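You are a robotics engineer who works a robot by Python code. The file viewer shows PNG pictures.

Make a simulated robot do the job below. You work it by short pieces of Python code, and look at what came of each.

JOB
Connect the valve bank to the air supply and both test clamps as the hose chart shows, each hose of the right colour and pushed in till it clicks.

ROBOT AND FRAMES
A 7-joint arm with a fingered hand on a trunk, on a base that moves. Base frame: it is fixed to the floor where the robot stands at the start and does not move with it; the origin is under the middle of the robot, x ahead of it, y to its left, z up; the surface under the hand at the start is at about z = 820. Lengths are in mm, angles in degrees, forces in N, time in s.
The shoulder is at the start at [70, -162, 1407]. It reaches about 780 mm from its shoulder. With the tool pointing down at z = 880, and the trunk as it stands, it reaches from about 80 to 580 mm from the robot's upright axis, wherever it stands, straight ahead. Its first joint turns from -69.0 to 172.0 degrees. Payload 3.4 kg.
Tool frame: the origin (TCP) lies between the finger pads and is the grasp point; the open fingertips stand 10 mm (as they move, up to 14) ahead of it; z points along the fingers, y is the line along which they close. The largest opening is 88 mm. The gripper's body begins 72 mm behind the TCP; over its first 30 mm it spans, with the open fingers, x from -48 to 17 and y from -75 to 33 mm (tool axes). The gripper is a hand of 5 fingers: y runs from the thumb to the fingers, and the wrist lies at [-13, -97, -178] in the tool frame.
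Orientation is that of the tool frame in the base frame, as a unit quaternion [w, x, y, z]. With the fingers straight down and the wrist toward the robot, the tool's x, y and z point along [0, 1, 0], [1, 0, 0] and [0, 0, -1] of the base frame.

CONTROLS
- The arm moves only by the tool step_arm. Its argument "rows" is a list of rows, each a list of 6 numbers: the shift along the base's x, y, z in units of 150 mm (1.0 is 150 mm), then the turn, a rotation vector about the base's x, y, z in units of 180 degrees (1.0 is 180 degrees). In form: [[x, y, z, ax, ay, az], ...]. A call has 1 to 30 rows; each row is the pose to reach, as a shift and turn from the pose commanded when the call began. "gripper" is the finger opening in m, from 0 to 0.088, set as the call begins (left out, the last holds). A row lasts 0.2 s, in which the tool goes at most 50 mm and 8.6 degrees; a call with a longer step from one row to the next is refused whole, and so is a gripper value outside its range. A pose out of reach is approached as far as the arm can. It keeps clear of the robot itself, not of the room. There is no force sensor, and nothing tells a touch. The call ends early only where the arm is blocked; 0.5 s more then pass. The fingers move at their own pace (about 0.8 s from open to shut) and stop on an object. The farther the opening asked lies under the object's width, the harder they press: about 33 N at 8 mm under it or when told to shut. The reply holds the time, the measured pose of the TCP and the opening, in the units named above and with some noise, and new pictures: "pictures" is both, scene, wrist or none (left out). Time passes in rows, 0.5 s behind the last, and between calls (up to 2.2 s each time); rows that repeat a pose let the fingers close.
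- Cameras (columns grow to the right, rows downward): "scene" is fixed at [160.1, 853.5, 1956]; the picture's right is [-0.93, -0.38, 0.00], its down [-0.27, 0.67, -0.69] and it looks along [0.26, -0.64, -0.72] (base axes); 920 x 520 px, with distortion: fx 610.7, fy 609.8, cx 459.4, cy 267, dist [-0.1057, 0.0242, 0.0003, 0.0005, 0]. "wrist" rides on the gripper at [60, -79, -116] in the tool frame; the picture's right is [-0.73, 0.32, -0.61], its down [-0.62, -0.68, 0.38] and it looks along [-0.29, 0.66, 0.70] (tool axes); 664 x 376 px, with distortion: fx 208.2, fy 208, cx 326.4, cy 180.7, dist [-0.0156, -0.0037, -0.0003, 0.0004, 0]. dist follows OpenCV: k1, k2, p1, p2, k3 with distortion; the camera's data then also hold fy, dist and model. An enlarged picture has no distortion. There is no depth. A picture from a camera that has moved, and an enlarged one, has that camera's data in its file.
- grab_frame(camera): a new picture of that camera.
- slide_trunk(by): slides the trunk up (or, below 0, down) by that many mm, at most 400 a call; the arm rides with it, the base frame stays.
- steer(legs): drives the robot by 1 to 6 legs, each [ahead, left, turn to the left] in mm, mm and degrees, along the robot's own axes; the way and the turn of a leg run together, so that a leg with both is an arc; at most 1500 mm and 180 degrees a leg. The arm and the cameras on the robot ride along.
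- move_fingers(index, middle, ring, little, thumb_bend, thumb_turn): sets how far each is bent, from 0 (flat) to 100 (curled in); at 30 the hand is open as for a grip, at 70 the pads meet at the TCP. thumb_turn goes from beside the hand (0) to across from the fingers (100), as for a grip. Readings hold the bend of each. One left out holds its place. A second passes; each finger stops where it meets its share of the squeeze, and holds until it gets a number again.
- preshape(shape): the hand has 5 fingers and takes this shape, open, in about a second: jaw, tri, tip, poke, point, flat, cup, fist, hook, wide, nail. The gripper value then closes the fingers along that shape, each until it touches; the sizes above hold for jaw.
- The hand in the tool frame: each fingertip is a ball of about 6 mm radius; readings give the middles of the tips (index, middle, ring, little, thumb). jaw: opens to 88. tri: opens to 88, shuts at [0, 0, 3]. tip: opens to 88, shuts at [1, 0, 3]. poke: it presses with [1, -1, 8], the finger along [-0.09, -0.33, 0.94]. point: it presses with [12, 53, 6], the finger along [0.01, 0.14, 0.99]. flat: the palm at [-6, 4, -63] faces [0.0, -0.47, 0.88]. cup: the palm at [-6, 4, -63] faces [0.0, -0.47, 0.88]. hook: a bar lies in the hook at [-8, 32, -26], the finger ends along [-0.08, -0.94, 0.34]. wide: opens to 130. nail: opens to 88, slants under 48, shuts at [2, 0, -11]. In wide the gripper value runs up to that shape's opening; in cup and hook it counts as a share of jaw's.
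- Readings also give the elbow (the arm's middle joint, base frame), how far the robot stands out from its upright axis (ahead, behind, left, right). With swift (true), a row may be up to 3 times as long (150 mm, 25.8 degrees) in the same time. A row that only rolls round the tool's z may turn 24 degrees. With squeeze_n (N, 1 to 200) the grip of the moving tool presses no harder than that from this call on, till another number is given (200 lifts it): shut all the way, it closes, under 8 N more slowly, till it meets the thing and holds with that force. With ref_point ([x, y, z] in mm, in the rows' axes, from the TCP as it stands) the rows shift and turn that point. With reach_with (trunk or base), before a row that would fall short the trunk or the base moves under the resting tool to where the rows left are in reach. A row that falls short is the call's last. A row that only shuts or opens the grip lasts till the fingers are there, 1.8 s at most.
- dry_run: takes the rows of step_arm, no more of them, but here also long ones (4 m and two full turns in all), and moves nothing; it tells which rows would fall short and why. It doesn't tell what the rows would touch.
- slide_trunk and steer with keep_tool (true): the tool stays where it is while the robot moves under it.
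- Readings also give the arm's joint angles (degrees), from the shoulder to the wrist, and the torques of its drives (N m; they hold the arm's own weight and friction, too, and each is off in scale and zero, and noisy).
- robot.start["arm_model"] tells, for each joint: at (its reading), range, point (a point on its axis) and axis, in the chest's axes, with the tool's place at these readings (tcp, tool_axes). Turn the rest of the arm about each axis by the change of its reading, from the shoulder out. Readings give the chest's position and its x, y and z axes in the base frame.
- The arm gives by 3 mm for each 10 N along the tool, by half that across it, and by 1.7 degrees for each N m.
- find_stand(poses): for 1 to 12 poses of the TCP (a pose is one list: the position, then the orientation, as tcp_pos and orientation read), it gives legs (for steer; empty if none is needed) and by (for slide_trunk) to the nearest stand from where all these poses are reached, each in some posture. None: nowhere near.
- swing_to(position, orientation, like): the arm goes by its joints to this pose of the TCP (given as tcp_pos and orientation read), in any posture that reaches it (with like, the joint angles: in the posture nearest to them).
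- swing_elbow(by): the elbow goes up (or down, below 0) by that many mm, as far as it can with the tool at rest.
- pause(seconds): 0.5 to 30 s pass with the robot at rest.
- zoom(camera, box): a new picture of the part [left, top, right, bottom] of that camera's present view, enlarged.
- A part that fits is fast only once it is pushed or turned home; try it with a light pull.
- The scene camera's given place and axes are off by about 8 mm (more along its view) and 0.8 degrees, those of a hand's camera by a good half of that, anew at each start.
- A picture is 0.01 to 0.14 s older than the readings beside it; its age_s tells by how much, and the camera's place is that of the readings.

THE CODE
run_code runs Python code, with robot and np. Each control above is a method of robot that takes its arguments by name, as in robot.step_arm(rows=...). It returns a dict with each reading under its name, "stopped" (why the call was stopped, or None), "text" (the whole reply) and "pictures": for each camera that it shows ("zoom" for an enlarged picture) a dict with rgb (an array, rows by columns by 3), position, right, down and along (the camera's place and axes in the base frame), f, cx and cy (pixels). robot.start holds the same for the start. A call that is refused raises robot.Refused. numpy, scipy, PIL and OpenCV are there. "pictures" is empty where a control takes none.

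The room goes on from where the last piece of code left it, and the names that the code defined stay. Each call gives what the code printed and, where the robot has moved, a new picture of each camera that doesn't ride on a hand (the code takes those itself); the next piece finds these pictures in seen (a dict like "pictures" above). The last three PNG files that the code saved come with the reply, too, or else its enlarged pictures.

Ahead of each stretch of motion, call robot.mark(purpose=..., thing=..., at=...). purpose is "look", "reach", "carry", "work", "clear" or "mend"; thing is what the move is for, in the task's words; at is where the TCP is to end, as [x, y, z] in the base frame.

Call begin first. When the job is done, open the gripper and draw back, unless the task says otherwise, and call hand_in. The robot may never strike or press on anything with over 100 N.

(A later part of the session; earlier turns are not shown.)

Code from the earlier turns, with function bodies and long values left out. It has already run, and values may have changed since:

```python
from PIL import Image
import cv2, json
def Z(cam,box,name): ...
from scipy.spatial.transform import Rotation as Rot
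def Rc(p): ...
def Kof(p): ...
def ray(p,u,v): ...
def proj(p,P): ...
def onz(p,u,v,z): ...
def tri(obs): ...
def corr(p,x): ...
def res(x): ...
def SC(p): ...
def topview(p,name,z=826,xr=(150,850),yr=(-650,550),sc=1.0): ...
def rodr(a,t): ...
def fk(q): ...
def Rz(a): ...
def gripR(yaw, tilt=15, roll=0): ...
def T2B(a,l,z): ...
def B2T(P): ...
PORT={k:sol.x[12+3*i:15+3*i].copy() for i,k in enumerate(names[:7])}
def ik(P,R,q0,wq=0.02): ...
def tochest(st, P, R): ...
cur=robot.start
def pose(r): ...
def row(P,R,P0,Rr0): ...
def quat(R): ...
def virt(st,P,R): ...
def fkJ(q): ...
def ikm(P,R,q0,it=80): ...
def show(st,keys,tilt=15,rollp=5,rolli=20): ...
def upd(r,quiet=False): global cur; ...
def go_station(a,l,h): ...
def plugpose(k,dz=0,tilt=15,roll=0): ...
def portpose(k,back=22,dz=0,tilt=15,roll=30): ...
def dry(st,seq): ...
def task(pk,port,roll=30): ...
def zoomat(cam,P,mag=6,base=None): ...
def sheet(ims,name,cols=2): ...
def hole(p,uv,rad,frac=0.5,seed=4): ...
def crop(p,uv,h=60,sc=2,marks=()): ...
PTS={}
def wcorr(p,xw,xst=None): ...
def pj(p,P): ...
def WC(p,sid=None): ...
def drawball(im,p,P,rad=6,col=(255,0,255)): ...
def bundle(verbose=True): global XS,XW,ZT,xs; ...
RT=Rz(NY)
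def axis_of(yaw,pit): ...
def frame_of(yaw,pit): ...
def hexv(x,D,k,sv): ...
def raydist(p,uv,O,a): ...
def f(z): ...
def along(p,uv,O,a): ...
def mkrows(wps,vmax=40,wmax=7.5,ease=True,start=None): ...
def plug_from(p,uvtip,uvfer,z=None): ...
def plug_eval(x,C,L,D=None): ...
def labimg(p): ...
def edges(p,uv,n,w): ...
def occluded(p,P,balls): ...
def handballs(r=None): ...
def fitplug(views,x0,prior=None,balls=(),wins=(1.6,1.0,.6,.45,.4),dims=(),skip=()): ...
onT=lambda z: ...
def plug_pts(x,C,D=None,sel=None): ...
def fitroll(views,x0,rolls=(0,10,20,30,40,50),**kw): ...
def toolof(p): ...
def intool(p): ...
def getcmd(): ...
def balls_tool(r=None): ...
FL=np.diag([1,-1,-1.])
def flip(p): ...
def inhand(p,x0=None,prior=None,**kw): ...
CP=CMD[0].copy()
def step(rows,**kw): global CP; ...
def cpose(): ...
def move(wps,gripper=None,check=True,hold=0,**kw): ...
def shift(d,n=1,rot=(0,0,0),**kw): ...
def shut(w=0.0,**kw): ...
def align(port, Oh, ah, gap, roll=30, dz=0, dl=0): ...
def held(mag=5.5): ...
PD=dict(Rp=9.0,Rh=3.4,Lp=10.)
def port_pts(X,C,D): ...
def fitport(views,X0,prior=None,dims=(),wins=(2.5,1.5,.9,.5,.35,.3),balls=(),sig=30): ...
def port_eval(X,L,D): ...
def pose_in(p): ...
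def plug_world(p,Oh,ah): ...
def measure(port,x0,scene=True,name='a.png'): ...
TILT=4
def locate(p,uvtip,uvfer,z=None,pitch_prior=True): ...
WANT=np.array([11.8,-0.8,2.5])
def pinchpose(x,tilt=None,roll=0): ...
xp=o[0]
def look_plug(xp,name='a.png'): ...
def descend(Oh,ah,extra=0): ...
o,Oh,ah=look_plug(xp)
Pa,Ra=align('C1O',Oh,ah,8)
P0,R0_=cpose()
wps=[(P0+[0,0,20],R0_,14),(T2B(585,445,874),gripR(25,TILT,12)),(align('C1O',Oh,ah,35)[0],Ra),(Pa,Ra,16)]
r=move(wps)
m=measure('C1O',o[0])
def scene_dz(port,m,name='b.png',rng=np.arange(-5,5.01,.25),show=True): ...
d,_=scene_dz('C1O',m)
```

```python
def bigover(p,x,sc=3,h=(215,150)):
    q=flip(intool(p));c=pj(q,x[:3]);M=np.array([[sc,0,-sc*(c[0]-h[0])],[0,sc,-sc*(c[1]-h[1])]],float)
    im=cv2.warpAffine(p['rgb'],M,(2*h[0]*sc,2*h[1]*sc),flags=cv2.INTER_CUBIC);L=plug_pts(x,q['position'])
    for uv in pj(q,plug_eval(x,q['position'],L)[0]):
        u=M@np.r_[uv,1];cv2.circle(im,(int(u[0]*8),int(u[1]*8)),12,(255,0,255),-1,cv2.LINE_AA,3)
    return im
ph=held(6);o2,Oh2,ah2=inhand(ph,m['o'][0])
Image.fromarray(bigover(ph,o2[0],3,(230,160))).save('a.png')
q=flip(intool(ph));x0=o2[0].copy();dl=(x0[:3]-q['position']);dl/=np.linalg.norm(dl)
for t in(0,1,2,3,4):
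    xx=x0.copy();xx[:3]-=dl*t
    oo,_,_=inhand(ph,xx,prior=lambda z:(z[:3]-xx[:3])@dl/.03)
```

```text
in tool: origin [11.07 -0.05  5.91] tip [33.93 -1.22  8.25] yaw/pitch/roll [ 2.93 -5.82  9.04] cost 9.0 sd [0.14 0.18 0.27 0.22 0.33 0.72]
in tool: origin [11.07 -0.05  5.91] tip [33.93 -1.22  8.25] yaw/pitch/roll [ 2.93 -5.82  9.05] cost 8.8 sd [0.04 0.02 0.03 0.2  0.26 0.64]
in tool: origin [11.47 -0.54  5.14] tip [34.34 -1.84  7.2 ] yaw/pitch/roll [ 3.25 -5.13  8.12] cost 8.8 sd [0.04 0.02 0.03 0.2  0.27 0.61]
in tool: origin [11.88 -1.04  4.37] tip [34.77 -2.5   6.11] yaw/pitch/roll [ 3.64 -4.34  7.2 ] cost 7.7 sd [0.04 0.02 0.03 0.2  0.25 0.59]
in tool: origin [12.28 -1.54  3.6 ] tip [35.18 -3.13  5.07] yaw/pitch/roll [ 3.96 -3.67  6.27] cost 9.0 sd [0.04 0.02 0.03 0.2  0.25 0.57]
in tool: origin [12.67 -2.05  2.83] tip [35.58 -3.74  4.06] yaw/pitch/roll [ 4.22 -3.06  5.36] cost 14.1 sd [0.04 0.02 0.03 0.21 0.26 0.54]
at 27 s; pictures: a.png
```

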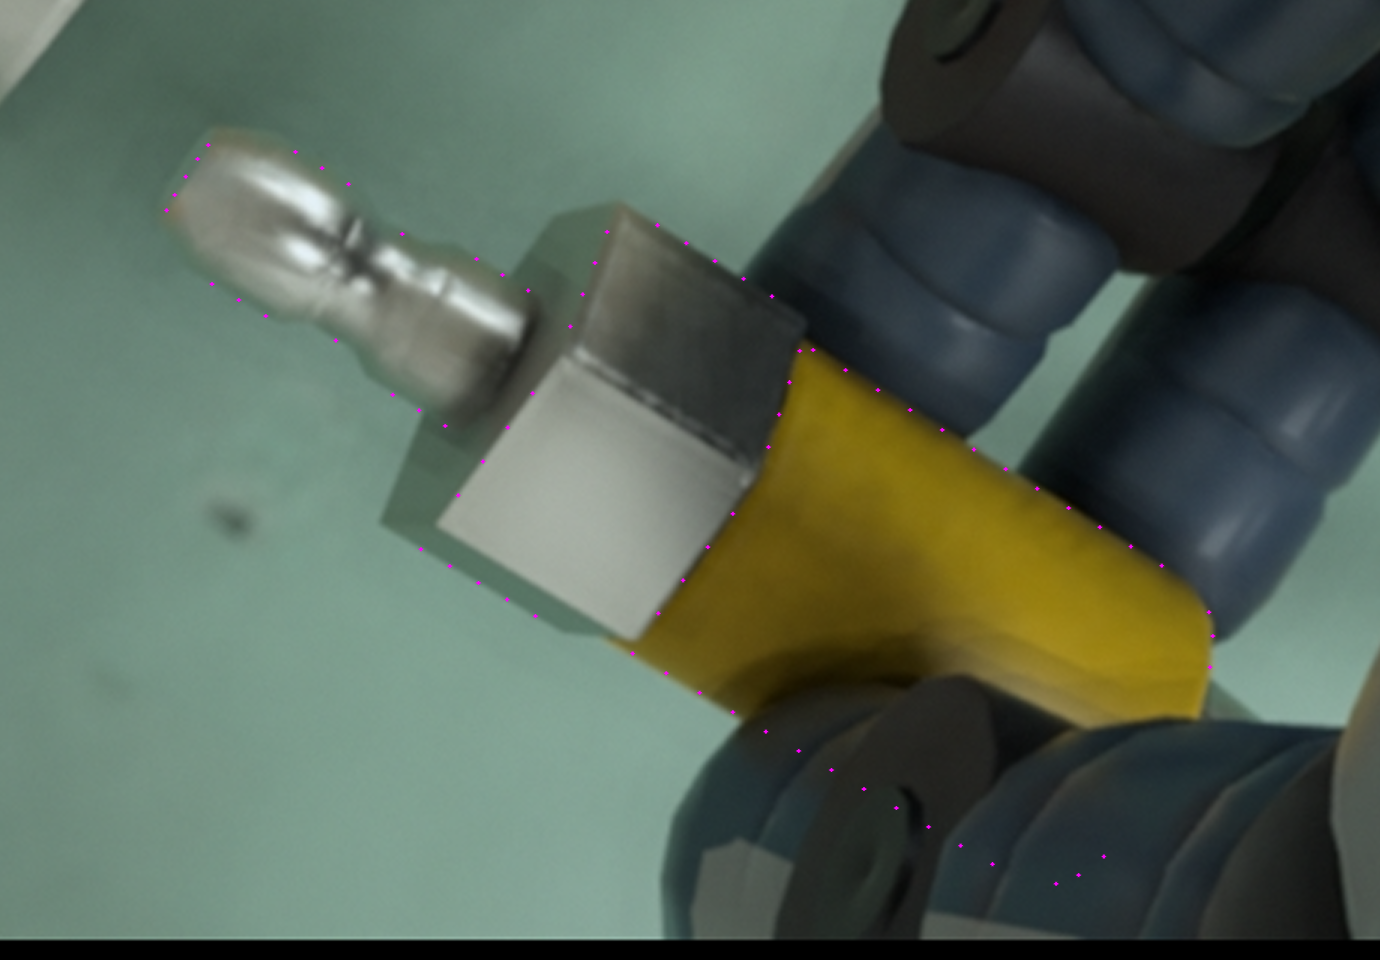

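```python
def inhand_g(p,x0):
    F=np.array(cur['fingertips']);yc=((F[0,1]+F[1,1])/2+F[4,1])/2-0.2
    def prior(z):
        a=axis_of(z[3],z[4]);c=z[:3]-a*z[0]/a[0];return [(-c[1]-yc)/.15]
    best=None
    q=flip(intool(p));bl=[(FL@b,r) for b,r in balls_tool()]
    for ro in(x0[5],x0[5]+20,x0[5]-20):
        xx=np.array(x0,float);xx[5]=ro
        o=fitplug([q],xx,balls=bl,prior=prior,wins=(2.5,1.6,1.0,.7,.5,.4))
        if best is None or o[2]<best[2]: best=o
    o=best;x=o[0];a=FL@axis_of(x[3],x[4]);O=FL@x[:3]
    print('in hand: origin',O,'tip',O+a*23,'yaw/pitch/roll',x[3:],'cost',round(o[2],1),'at pinch',O-a*O[0]/a[0],'tips z',F[[0,1,4],2])
    return o,O,a
def measure(port,x0,scene=True,name='a.png'):
    P,R=pose(cur);pw=zoomat('wrist',P+R@np.array([21,0,6.]),mag=4.6)
    o,Oh,ah=inhand_g(pw,x0);O,a=plug_world(pw,Oh,ah);tip=O+a*23
    bl=[(O+a*sv,3.6) for sv in range(9,24,2)]+[(O+a*sv,8.3) for sv in(-2,1)]
    gap0=(PORT[port]-tip)@RT[:,0]
    pp=pw if gap0<10 else zoomat('wrist',PORT[port]);w=WC(pp)
    q=fitport([w],PORT[port],balls=bl);Xw=q[0]
    dw=Xw-w['position'];dw/=np.linalg.norm(dw)
    Xz=Xw+dw*(PORT[port][2]-Xw[2])/dw[2];at=B2T(a)
    print('wrist: port',B2T(Xw),'cost',round(q[2],1),'| tip-port',B2T(tip-Xw),'known height',B2T(tip-Xz),'yaw,pitch',np.degrees([np.arctan2(at[1],at[0]),np.arcsin(at[2])]))
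    ims=o[4]+q[4];out=dict(o=o,Oh=Oh,ah=ah,dw=tip-Xw,dz=tip-Xz,los=dw,pw=pw,pp=pp,Xw=Xw,a=a,d=tip-Xz)
    if scene:
        out['ps']=zoomat('scene',PORT[port]);d,im2=scene_dz(port,out,show=False);out['ds']=d;ims+=[cv2.resize(im2,(500,500))]
    sheet(ims+[pw],name,2);return out
def correct(m,d,gap,n=2,turn=True,**kw):
    # turn the plug onto the port's axis about its tip and put the tip `gap` before the mouth
    R=pose(cur)[1];tipv=R@(m['Oh']+m['ah']*23);a=m['a'];nrm=RT[:,0]
    rv=np.cross(a,nrm);rv=rv/np.linalg.norm(rv)*np.arcsin(np.linalg.norm(rv))*(1 if turn else 0)
    t=-d-nrm*gap+tipv-Rot.from_rotvec(rv).apply(tipv)
    print('shift',B2T(t),'turn',np.degrees(rv));return shift(t,n,rot=np.degrees(rv),**kw)
o,Oh,ah=inhand_g(m['pw'],m['o'][0]);m.update(o=o,Oh=Oh,ah=ah,a=toolof(m['pw'])[1]@ah)
correct(m,d,2.5)
print(cur['fingertips'])
m=measure('C1O',o[0])
```

```text
in hand: origin [11.15 -0.1   5.9 ] tip [34.   -1.34  8.17] yaw/pitch/roll [ 3.11 -5.67  8.88] cost 13.9 at pinch [0.   0.51 4.79] tips z [2.9 2.5 2.3]
shift [ 4.5  -3.01 -1.7 ] turn [ 0.04  0.27 -3.83]
t 27.5 stop None tcpT [635.22 400.71 877.9 ] w 8.7 q [  87.   43. -113.   59.  -86.   70.  -37.] base [30.4, 401.7, 20.8] chestz 1200.5
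[[7.2, 9.2, 2.9], [-9.0, 10.0, 2.5], [-20.7, -3.5, -55.0], [-31.6, -4.2, -60.4], [-0.7, -11.5, 2.3]]
in hand: origin [11.74 -0.82  4.77] tip [34.63 -2.3   6.57] yaw/pitch/roll [ 3.7  -4.47  7.57] cost 9.8 at pinch [ 0.   -0.06  3.85] tips z [2.9 2.5 2.3]
wrist: port [673.01 404.3  875.46] cost 9.7 | tip-port [-2.19 -0.63 -0.73] known height [-2.21 -0.63 -0.87] yaw,pitch [-0.37  1.47]
scene: tip nearer to the wrist camera by 0.75 -> tip-port [-2.13 -0.63 -0.13] score 3.94 2.34
at 28 s; pictures: scene, a.png
```

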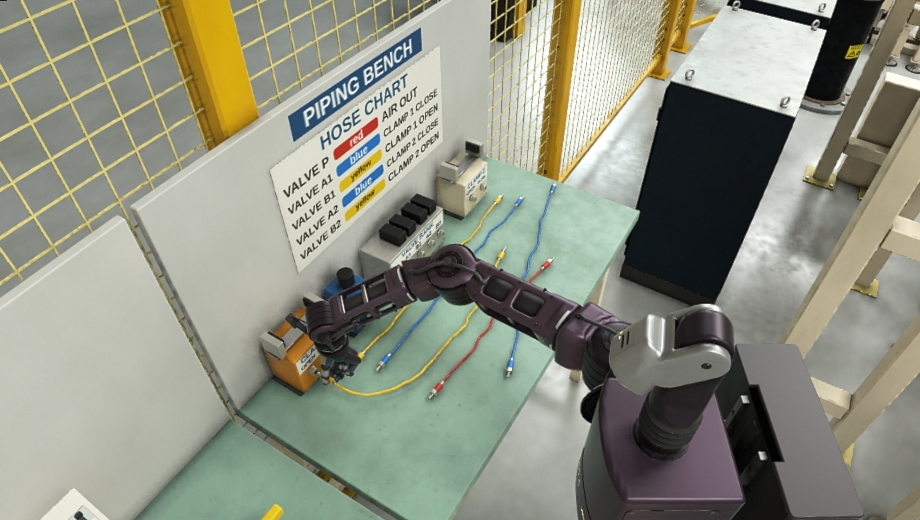

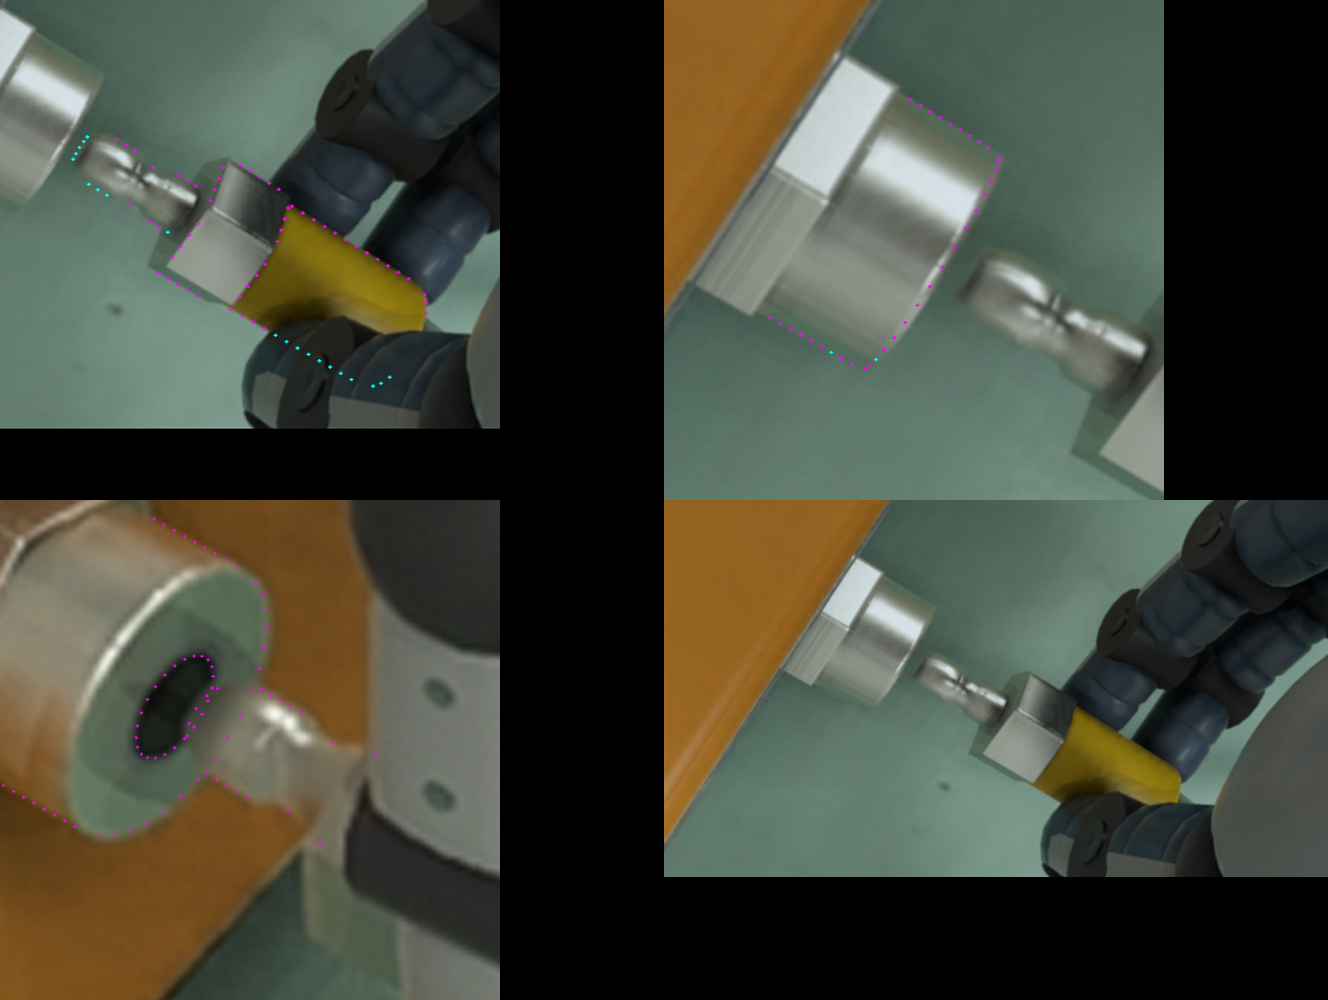

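```python
robot.mark(purpose='work',thing='yellow hose into CLAMP 1 OPEN',at=[float(c) for c in CP+T2B(17,0,0)])
print(cur['joint torques'])
def peek(port,x0,name='a.png'):
    P,R=pose(cur);pw=zoomat('wrist',P+R@np.array([19,0,6.]),mag=5);ps=zoomat('scene',PORT[port])
    F=np.array(cur['fingertips']);print(cur['fingertips'],cur['joint torques'],'cmd',B2T(CP),'cam',B2T(toolof(pw)[0]))
    q=flip(intool(pw));bl=[(FL@b,r) for b,r in balls_tool()];yc=((F[0,1]+F[1,1])/2+F[4,1])/2-0.2
    def prior(z):
        a=axis_of(z[3],z[4]);c=z[:3]-a*z[0]/a[0];return [(-c[1]-yc)/.15]
    o=fitplug([q],x0,balls=bl,prior=prior,wins=(2.5,1.6,1.0,.7,.5,.4),skip=('nip','tip'));x=o[0];ah=FL@axis_of(x[3],x[4]);Oh=FL@x[:3];O,a=plug_world(pw,Oh,ah);at=B2T(a)
    print('in hand',Oh,x[3:],'cost',round(o[2],1),'hex front - port',B2T(O+a*9-PORT[port]),'yaw,pitch',np.degrees([np.arctan2(at[1],at[0]),np.arcsin(at[2])]))
    sheet([cv2.resize(pw['rgb'],None,fx=1.5,fy=1.5,interpolation=cv2.INTER_CUBIC),crop(ps,pj(SC(ps),PORT[port]-RT[:,0]*8),70,4)],name,2);return x
shift(T2B(11,0.5,0.1),3)
xh=peek('C1O',m['o'][0])
```

```text
[12.37, 0.46, 3.89, -0.45, -0.02, 0.08, -0.05]
t 28.7 stop None tcpT [643.7  400.24 876.6 ] w 8.7 q [  86.   41. -112.   54.  -85.   71.  -40.] base [30.4, 401.7, 20.8] chestz 1198.3
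[[8.3, 8.7, 3.4], [-7.6, 10.6, 2.7], [-20.7, -3.5, -55.0], [-31.6, -4.2, -60.4], [-0.6, -10.6, 2.1]] [14.24, 0.96, 3.99, -1.68, -0.59, -0.77, 0.03] cmd [645.61 399.45 877.37] cam [644.25 400.45 876.78]
in hand [10.99 -1.29  4.27] [ 5.6  -3.99  7.48] cost 6.5 hex front - port [-8.54 -0.64 -0.8 ] yaw,pitch [1.08 2.65]
at 29 s; pictures: scene, a.png
```

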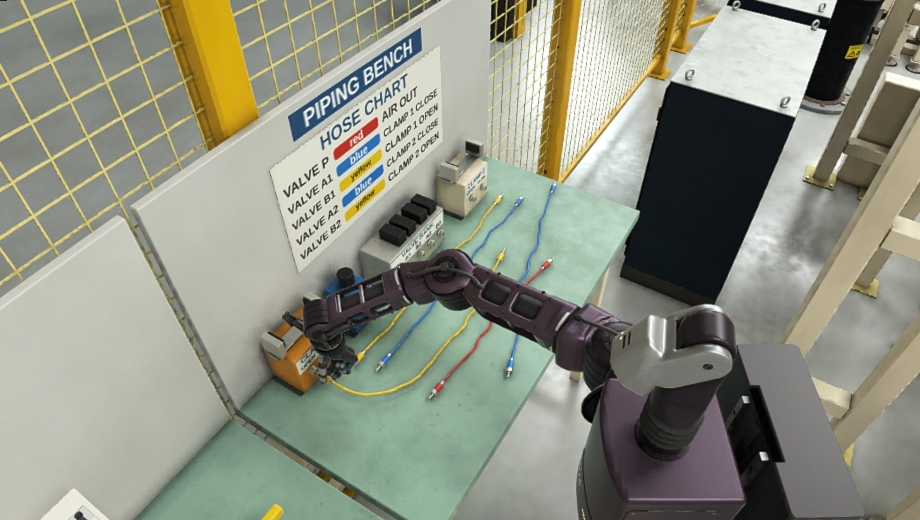

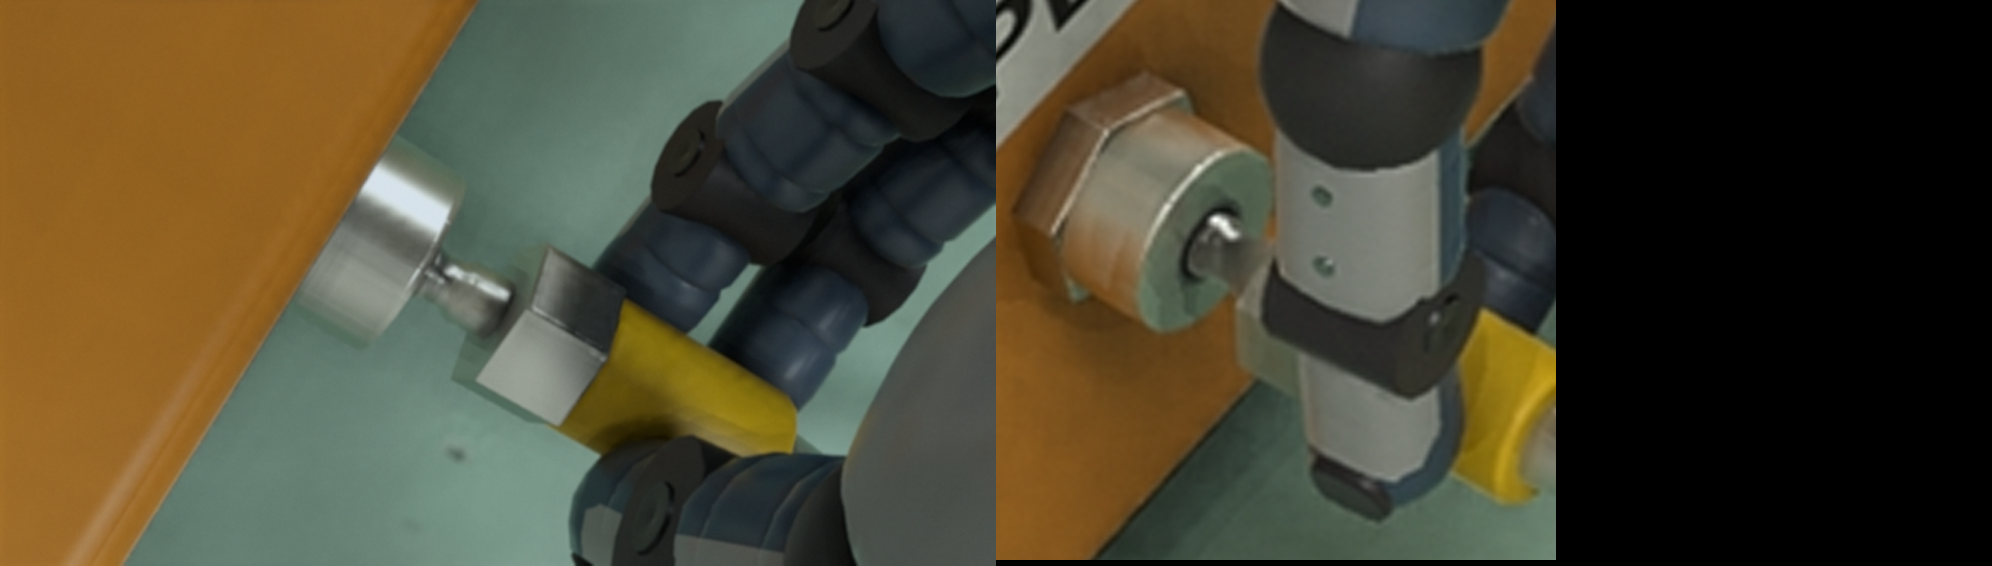

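```python
shift(T2B(11,0,0),4,squeeze_n=24,gripper=0.0)
xh=peek('C1O',xh)
```

```text
t 30.0 stop None tcpT [652.09 398.45 877.  ] w 5.8 q [  85.   39. -111.   48.  -84.   72.  -44.] base [30.3, 401.7, 20.8] chestz 1200.2
[[3.1, 8.8, 2.4], [-5.2, 10.1, 3.3], [-20.7, -3.5, -55.0], [-31.2, -4.2, -59.2], [-4.4, -10.0, 2.3]] [17.49, 2.26, 4.46, -2.68, -1.28, -2.03, 0.2] cmd [656.61 399.45 877.37] cam [652.31 399.51 877.96]
in hand [6.99 0.73 7.61] [-10.04 -28.01  -0.33] cost 10.7 hex front - port [-5.15 -1.31 -8.11] yaw,pitch [  0.84 -25.81]
at 30 s; pictures: scene, a.png
```

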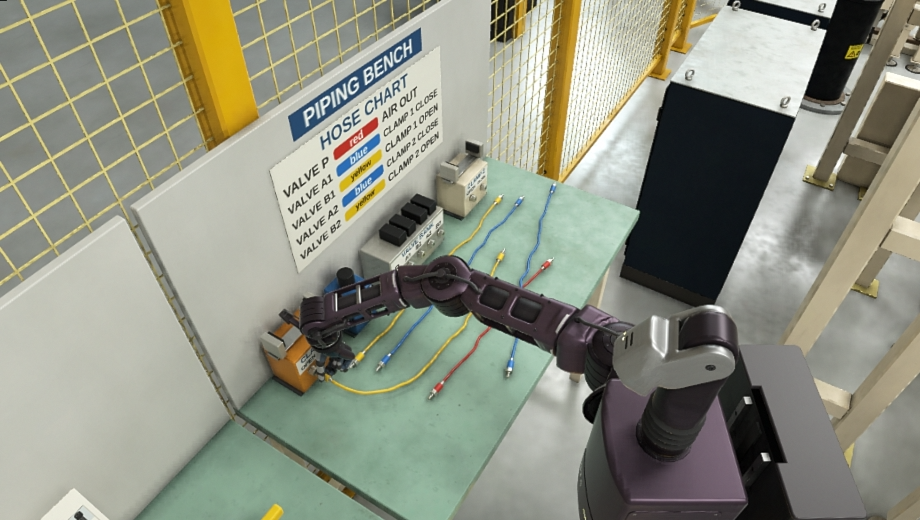

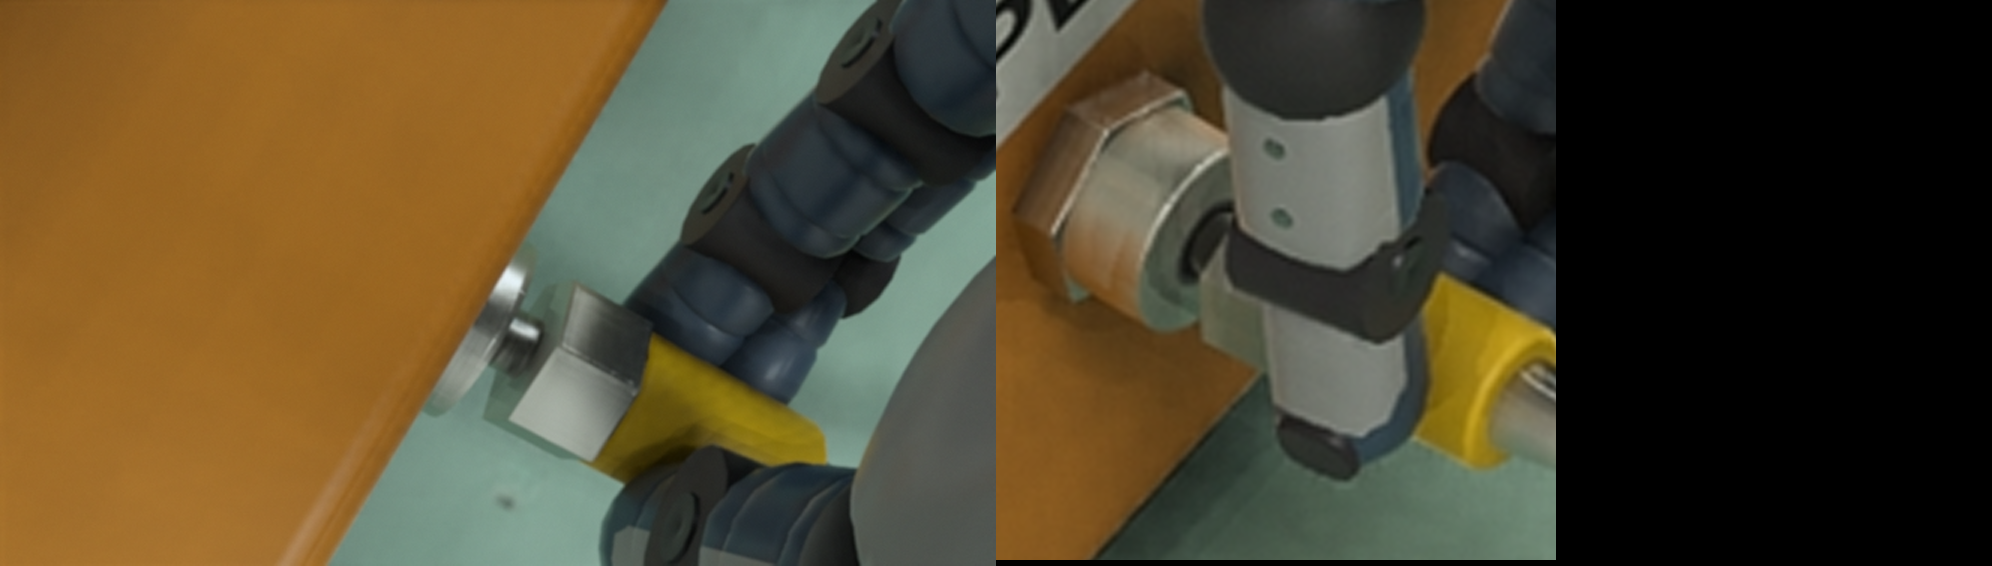

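```python
def peek(port,x0,name='a.png'):
    P,R=pose(cur);pw=zoomat('wrist',P+R@np.array([15,0,6.]),mag=5);ps=zoomat('scene',PORT[port])
    F=np.array(cur['fingertips']);print(F[[0,1,4]].tolist(),cur['joint torques'],'cmd',B2T(CP),'cam',B2T(toolof(pw)[0]))
    P,R=toolof(pw);at=FL@R.T@RT[:,0];q=flip(intool(pw));bl=[(FL@b,r) for b,r in balls_tool()];best=None
    Ol=FL@R.T@(PORT[port]-P)
    def prior(z):
        e=z[:3]-Ol;e-=at*(e@at);return np.r_[e/.3,(z[3]-np.degrees(np.arctan2(at[1],at[0])))/.7,(z[4]-np.degrees(np.arcsin(at[2])))/.4]
    for g in(0,2,4,6,8):
        xx=np.r_[Ol-at*(9+g),np.degrees(np.arctan2(at[1],at[0])),np.degrees(np.arcsin(at[2])),x0[5]]
        o=fitplug([q],xx,balls=bl,prior=prior,wins=(1.6,1.0,.7,.5),skip=('nip','tip'))
        sc=edge_score(q,o[0],bl)
        if best is None or sc>best[0]: best=(sc,o)
    o=best[1];x=o[0];ah=FL@axis_of(x[3],x[4]);Oh=FL@x[:3];O,a=plug_world(pw,Oh,ah);at=B2T(a)
    print('in hand',Oh,x[3:],'cost',round(o[2],1),'hex front - port',B2T(O+a*9-PORT[port]),'yaw,pitch',np.degrees([np.arctan2(at[1],at[0]),np.arcsin(at[2])]))
    im=pw['rgb'].copy()
    for uv in pj(q,plug_eval(x,q['position'],[l for l in plug_pts(x,q['position']) if l[0] in('hr','rear')])[0]): cv2.circle(im,(int(uv[0]*8),int(uv[1]*8)),7,(255,0,255),-1,cv2.LINE_AA,3)
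    sheet([cv2.resize(im,None,fx=1.5,fy=1.5,interpolation=cv2.INTER_CUBIC),crop(ps,pj(SC(ps),PORT[port]-RT[:,0]*8),70,4)],name,2);return x
def edge_score(p,x,bl):
    C=p['position'];L=[l for l in plug_pts(x,C) if l[0] not in('nip','tip')];P,T=plug_eval(x,C,L);uv=pj(p,P);t=pj(p,P+T*.01)-uv;t/=np.linalg.norm(t,axis=1)[:,None];n=np.c_[-t[:,1],t[:,0]]
    off,g=edges(p,uv,n,2.5);return np.mean(np.minimum(g,30)[~occluded(p,P,bl)])
shift(T2B(7,0,0),3,squeeze_n=30,gripper=0.0)
xh=peek('C1O',m['o'][0])
```

```text
t 30.9 stop None tcpT [654.91 399.2  876.7 ] w 5.9 q [  84.   37. -111.   44.  -83.   72.  -47.] base [30.3, 401.7, 20.8] chestz 1198.9
[[5.1, 8.6, 4.2], [-7.4, 9.8, 3.6], [-2.5, -10.0, 1.7]] [18.48, 2.4, 4.41, -3.96, -1.74, -3.04, 0.32] cmd [663.61 399.45 877.37] cam [656.95 401.31 877.67]
in hand [ 7.18 -0.98  3.94] [ 5.76 -4.14 -1.56] cost 36.2 hex front - port [ 0.3   0.21 -0.1 ] yaw,pitch [1.35 2.27]
at 31 s; pictures: scene, a.png
```

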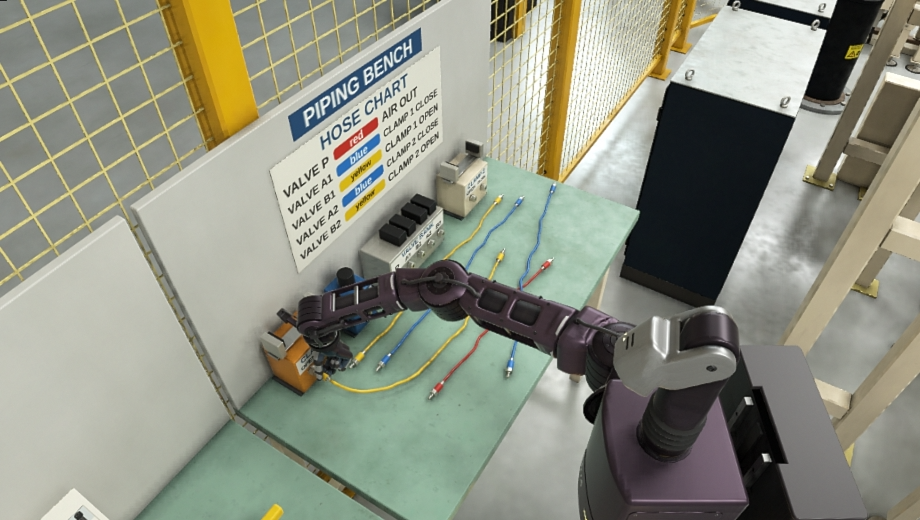

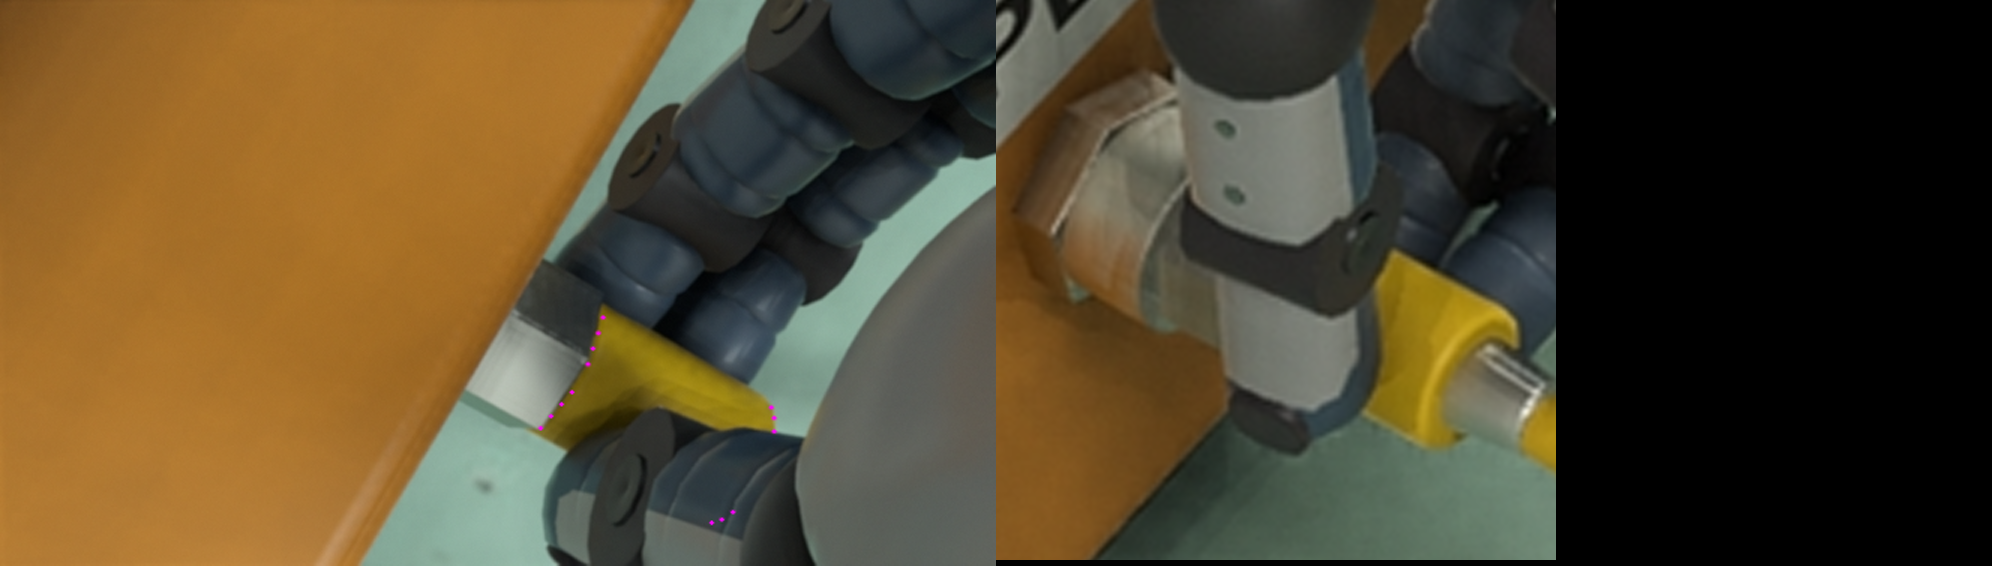

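```python
shift(T2B(-15,0,0),3)
xh=peek('C1O',m['o'][0])
```

```text
t 31.8 stop None tcpT [651.52 401.39 877.8 ] w 5.5 q [  85.   40. -112.   52.  -85.   71.  -42.] base [30.8, 401.7, 20.8] chestz 1199.5
[[6.5, 8.1, 4.9], [-6.6, 10.0, 3.0], [1.4, -9.9, 2.1]] [10.62, 1.14, 2.02, 0.98, 0.53, 1.01, -0.13] cmd [648.61 399.45 877.37] cam [651.7  401.58 877.63]
in hand [11.57 -1.03  4.03] [ 3.05 -4.29  8.58] cost 18.2 hex front - port [-0.53 -0.24  0.09] yaw,pitch [-0.98  1.61]
at 32 s; pictures: scene, a.png
```

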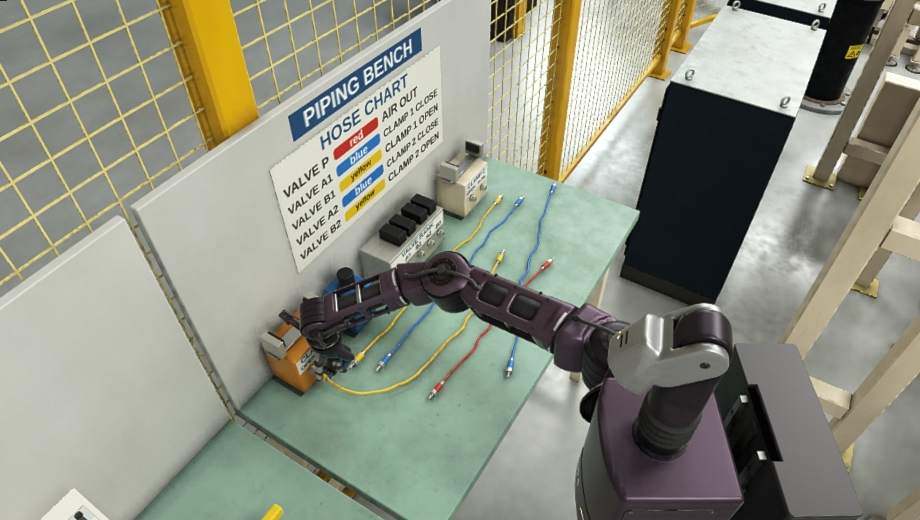

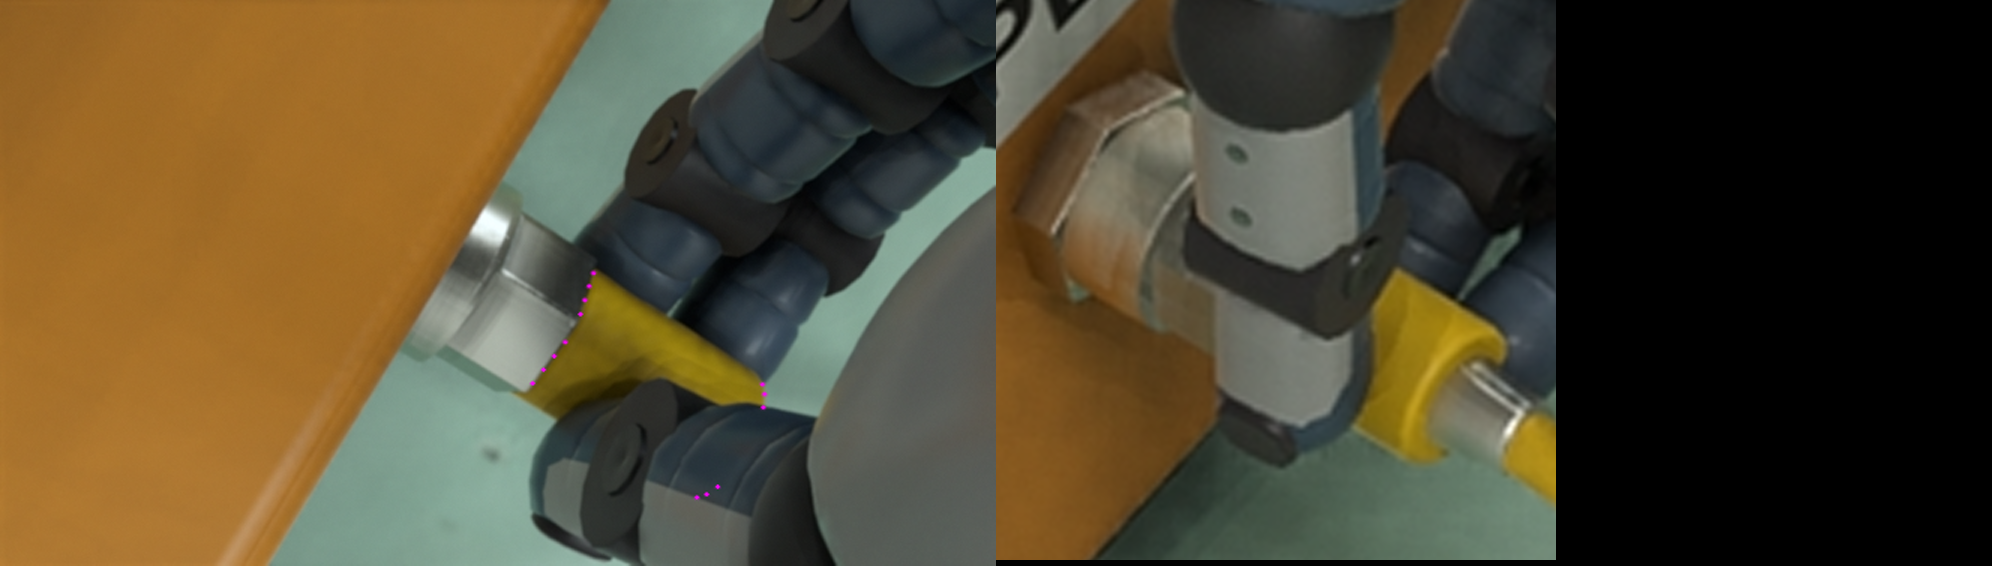

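```python
shift(T2B(-4,0,0),1)
xh=peek('C1O',m['o'][0])
```

```text
t 32.7 stop None tcpT [646.31 400.36 877.3 ] w 5.2 q [  86.   41. -112.   55.  -86.   71.  -40.] base [30.4, 401.7, 20.8] chestz 1198.9
[[6.5, 8.1, 4.9], [-7.2, 6.9, 1.7], [5.3, -10.0, 1.4]] [11.48, 2.34, 1.97, 0.02, 0.2, 1.17, -0.05] cmd [644.61 399.45 877.37] cam [646.51 401.45 877.54]
in hand [16.68 -0.89  4.52] [ 2.13 -4.88  9.13] cost 20.2 hex front - port [-0.6  -0.75 -0.3 ] yaw,pitch [-1.28  0.62]
at 33 s; pictures: scene, a.png
```

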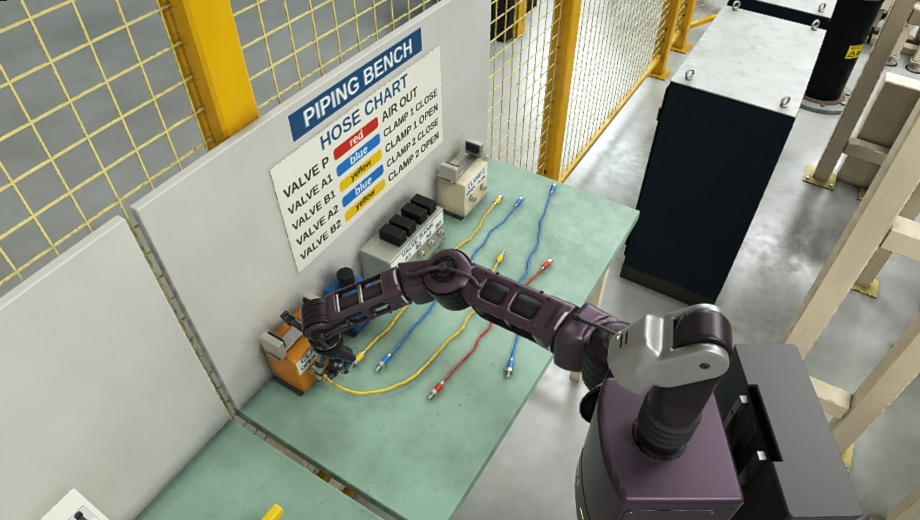

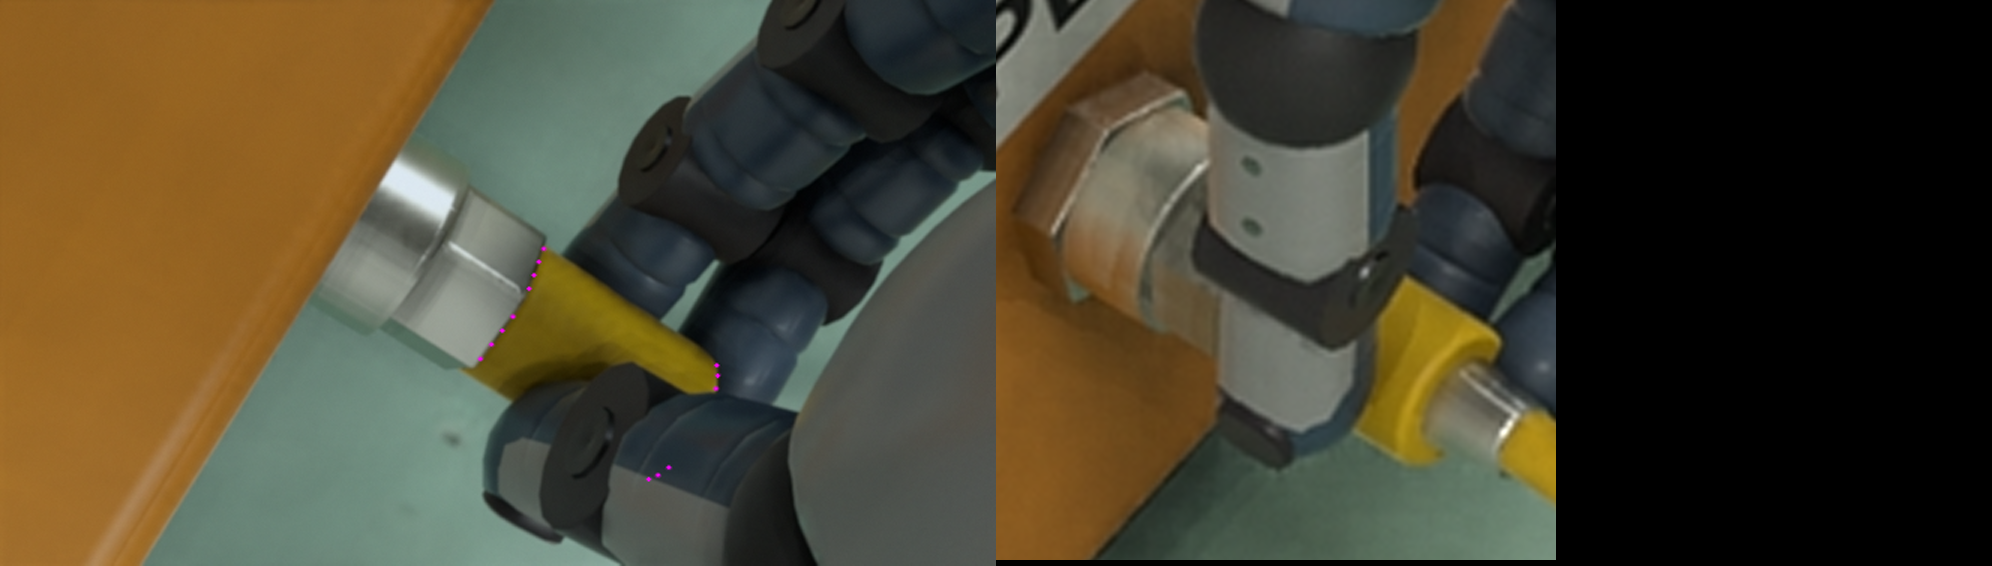

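```python
ps=zoomat('scene',[362.9,96.9,827]);o=fitroll([SC(ps)],[362.9,96.9,827.2,99.3,0,50],prior=onT);xp=o[0];print(B2T(xp[:3]),xp,o[2])
P0,R0_=cpose()
for tilt in(4,8):
  for roll in(0,5):
    Pg,Rg=pinchpose(xp,tilt,roll)
    seq=[(P0+T2B(-15,0,45),R0_),(T2B(540,330,940),gripR(30,6,15)),(Pg+T2B(40,20,80),gripR(85,tilt,roll)),(Pg+[0,0,20],Rg),(Pg,Rg),(Pg+[0,0,40],Rg),(T2B(470,270,900),gripR(50,4,10)),(T2B(560,340,880),gripR(0,4,25)),(T2B(665,347,877),gripR(-13,4,30))]
    print(tilt,roll,dry(None,seq))
```

```text
[342.78 152.87 827.2 ] [362.64  96.73 827.2   98.97   0.16 -10.39] 12.036794204302165
4 0 every row is in reach
4 5 every row is in reach
8 0 every row is in reach
8 5 every row is in reach
at 33 s; pictures: scene, 258_zoom.png
```

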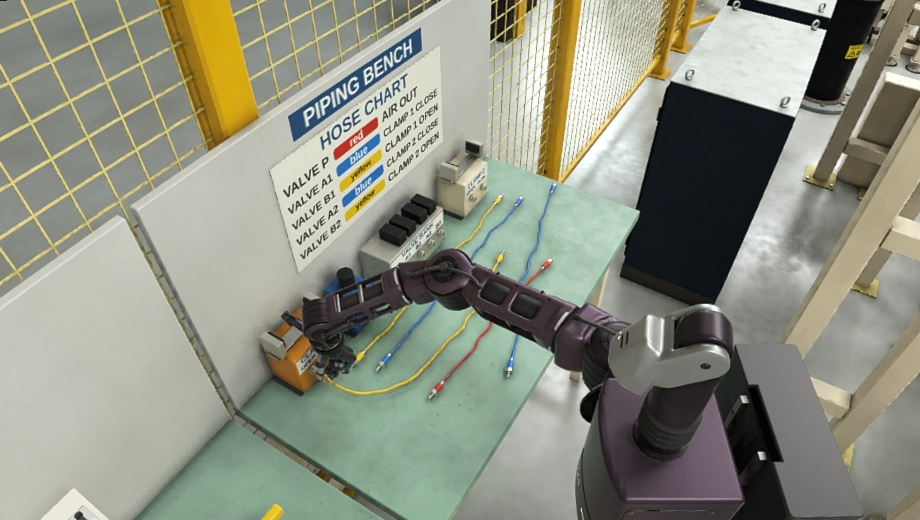

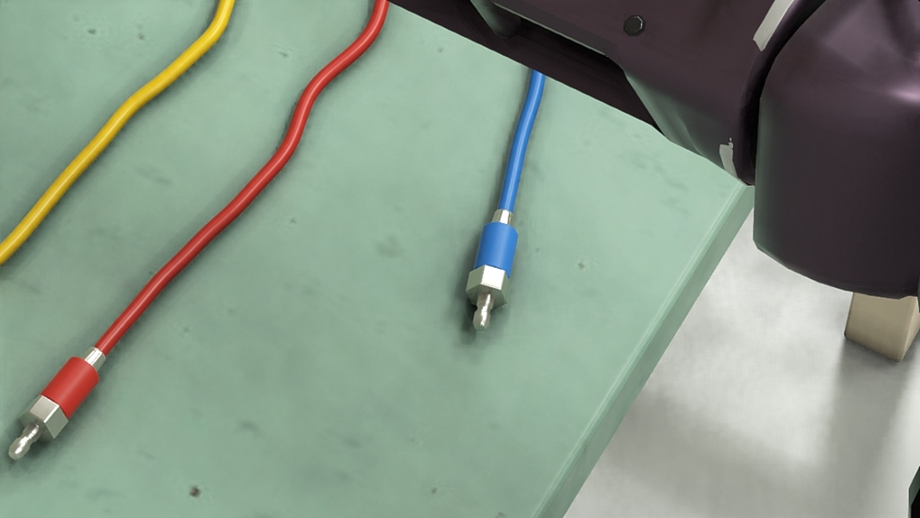

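```python
def release(back=12,up=42):
    R=pose(cur)[1];u=-R[:,2];u=u-RT[:,0]*(u@RT[:,0]);u/=np.linalg.norm(u)
    e=u*up-RT[:,0]*back;return [list(d/150)+[0,0,0] for d in(RT[:,0]*2,RT[:,0]*2+u*3,e*.45,e)]
def leave(thing,wps,gripper=0.028,**kw):
    # open, rise off the plug and flow on through wps
    rows=release();P0,R0_=cpose();Pe=P0+np.array(rows[-1][:3])*150
    r2=mkrows(wps,start=(Pe,R0_),**kw);r2=[list(np.array(r[:3])+rows[-1][:3])+r[3:] for r in r2]
    d=robot.dry_run(rows=[[float(c) for c in r] for r in(rows+r2)[:30]])['text'].split('\n')[0]
    if 'every row' not in d: print('NOT MOVED',d);return
    robot.mark(purpose='clear',thing=thing,at=[float(c) for c in Pe]);step(rows,gripper=gripper)
    return True
Pg,Rg=pinchpose(xp)
wps=[(T2B(540,330,935),gripR(30,5,15)),(Pg+T2B(40,20,75),gripR(85,TILT,0)),(Pg+[0,0,20],Rg)]
if leave('yellow hose at CLAMP 1 OPEN',wps):
    robot.mark(purpose='reach',thing='blue hose, plug for CLAMP 1 CLOSE',at=[float(c) for c in Pg])
    r=move(wps)
    o,Oh,ah=look_plug(xp);print(cur['fingertips'])
    Image.fromarray(zoomat('scene',PORT['C1O']-RT[:,0]*15)['rgb']).save('b.png')
```

```text
t 34.4 stop None tcpT [633.95 377.01 913.  ] w 29.9 q [  92.   49. -112.   66.  -87.   74.  -37.] base [30.4, 401.6, 20.8] chestz 1198.3
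t 39.3 stop None tcpT [346.46 140.36 850.6 ] w 29.9 q [  86.  128. -132.  128. -146.   20. -136.] base [30.4, 401.7, 20.8] chestz 1197.1
  rows 18 err [-0.78 -1.4   1.73] [-0.16 -0.23 -0.29]
in tool: origin [10.75  0.65 24.46] tip [33.68  0.66 26.16] yaw/pitch/roll [-0.03 -4.23 -7.96] cost 9.4 sd [0.12 0.16 0.28 0.25 0.42 1.  ]
  world [342.46 152.12 824.89] axis [-0.15  0.99 -0.01] by cmd [344.18 153.74 825.17]
[[7.2, 20.0, 3.2], [-6.7, 19.8, 2.8], [-21.0, -5.9, -46.2], [-31.0, -7.4, -52.7], [-0.3, -20.5, 1.9]]
at 39 s; pictures: scene, a.png, b.png
```

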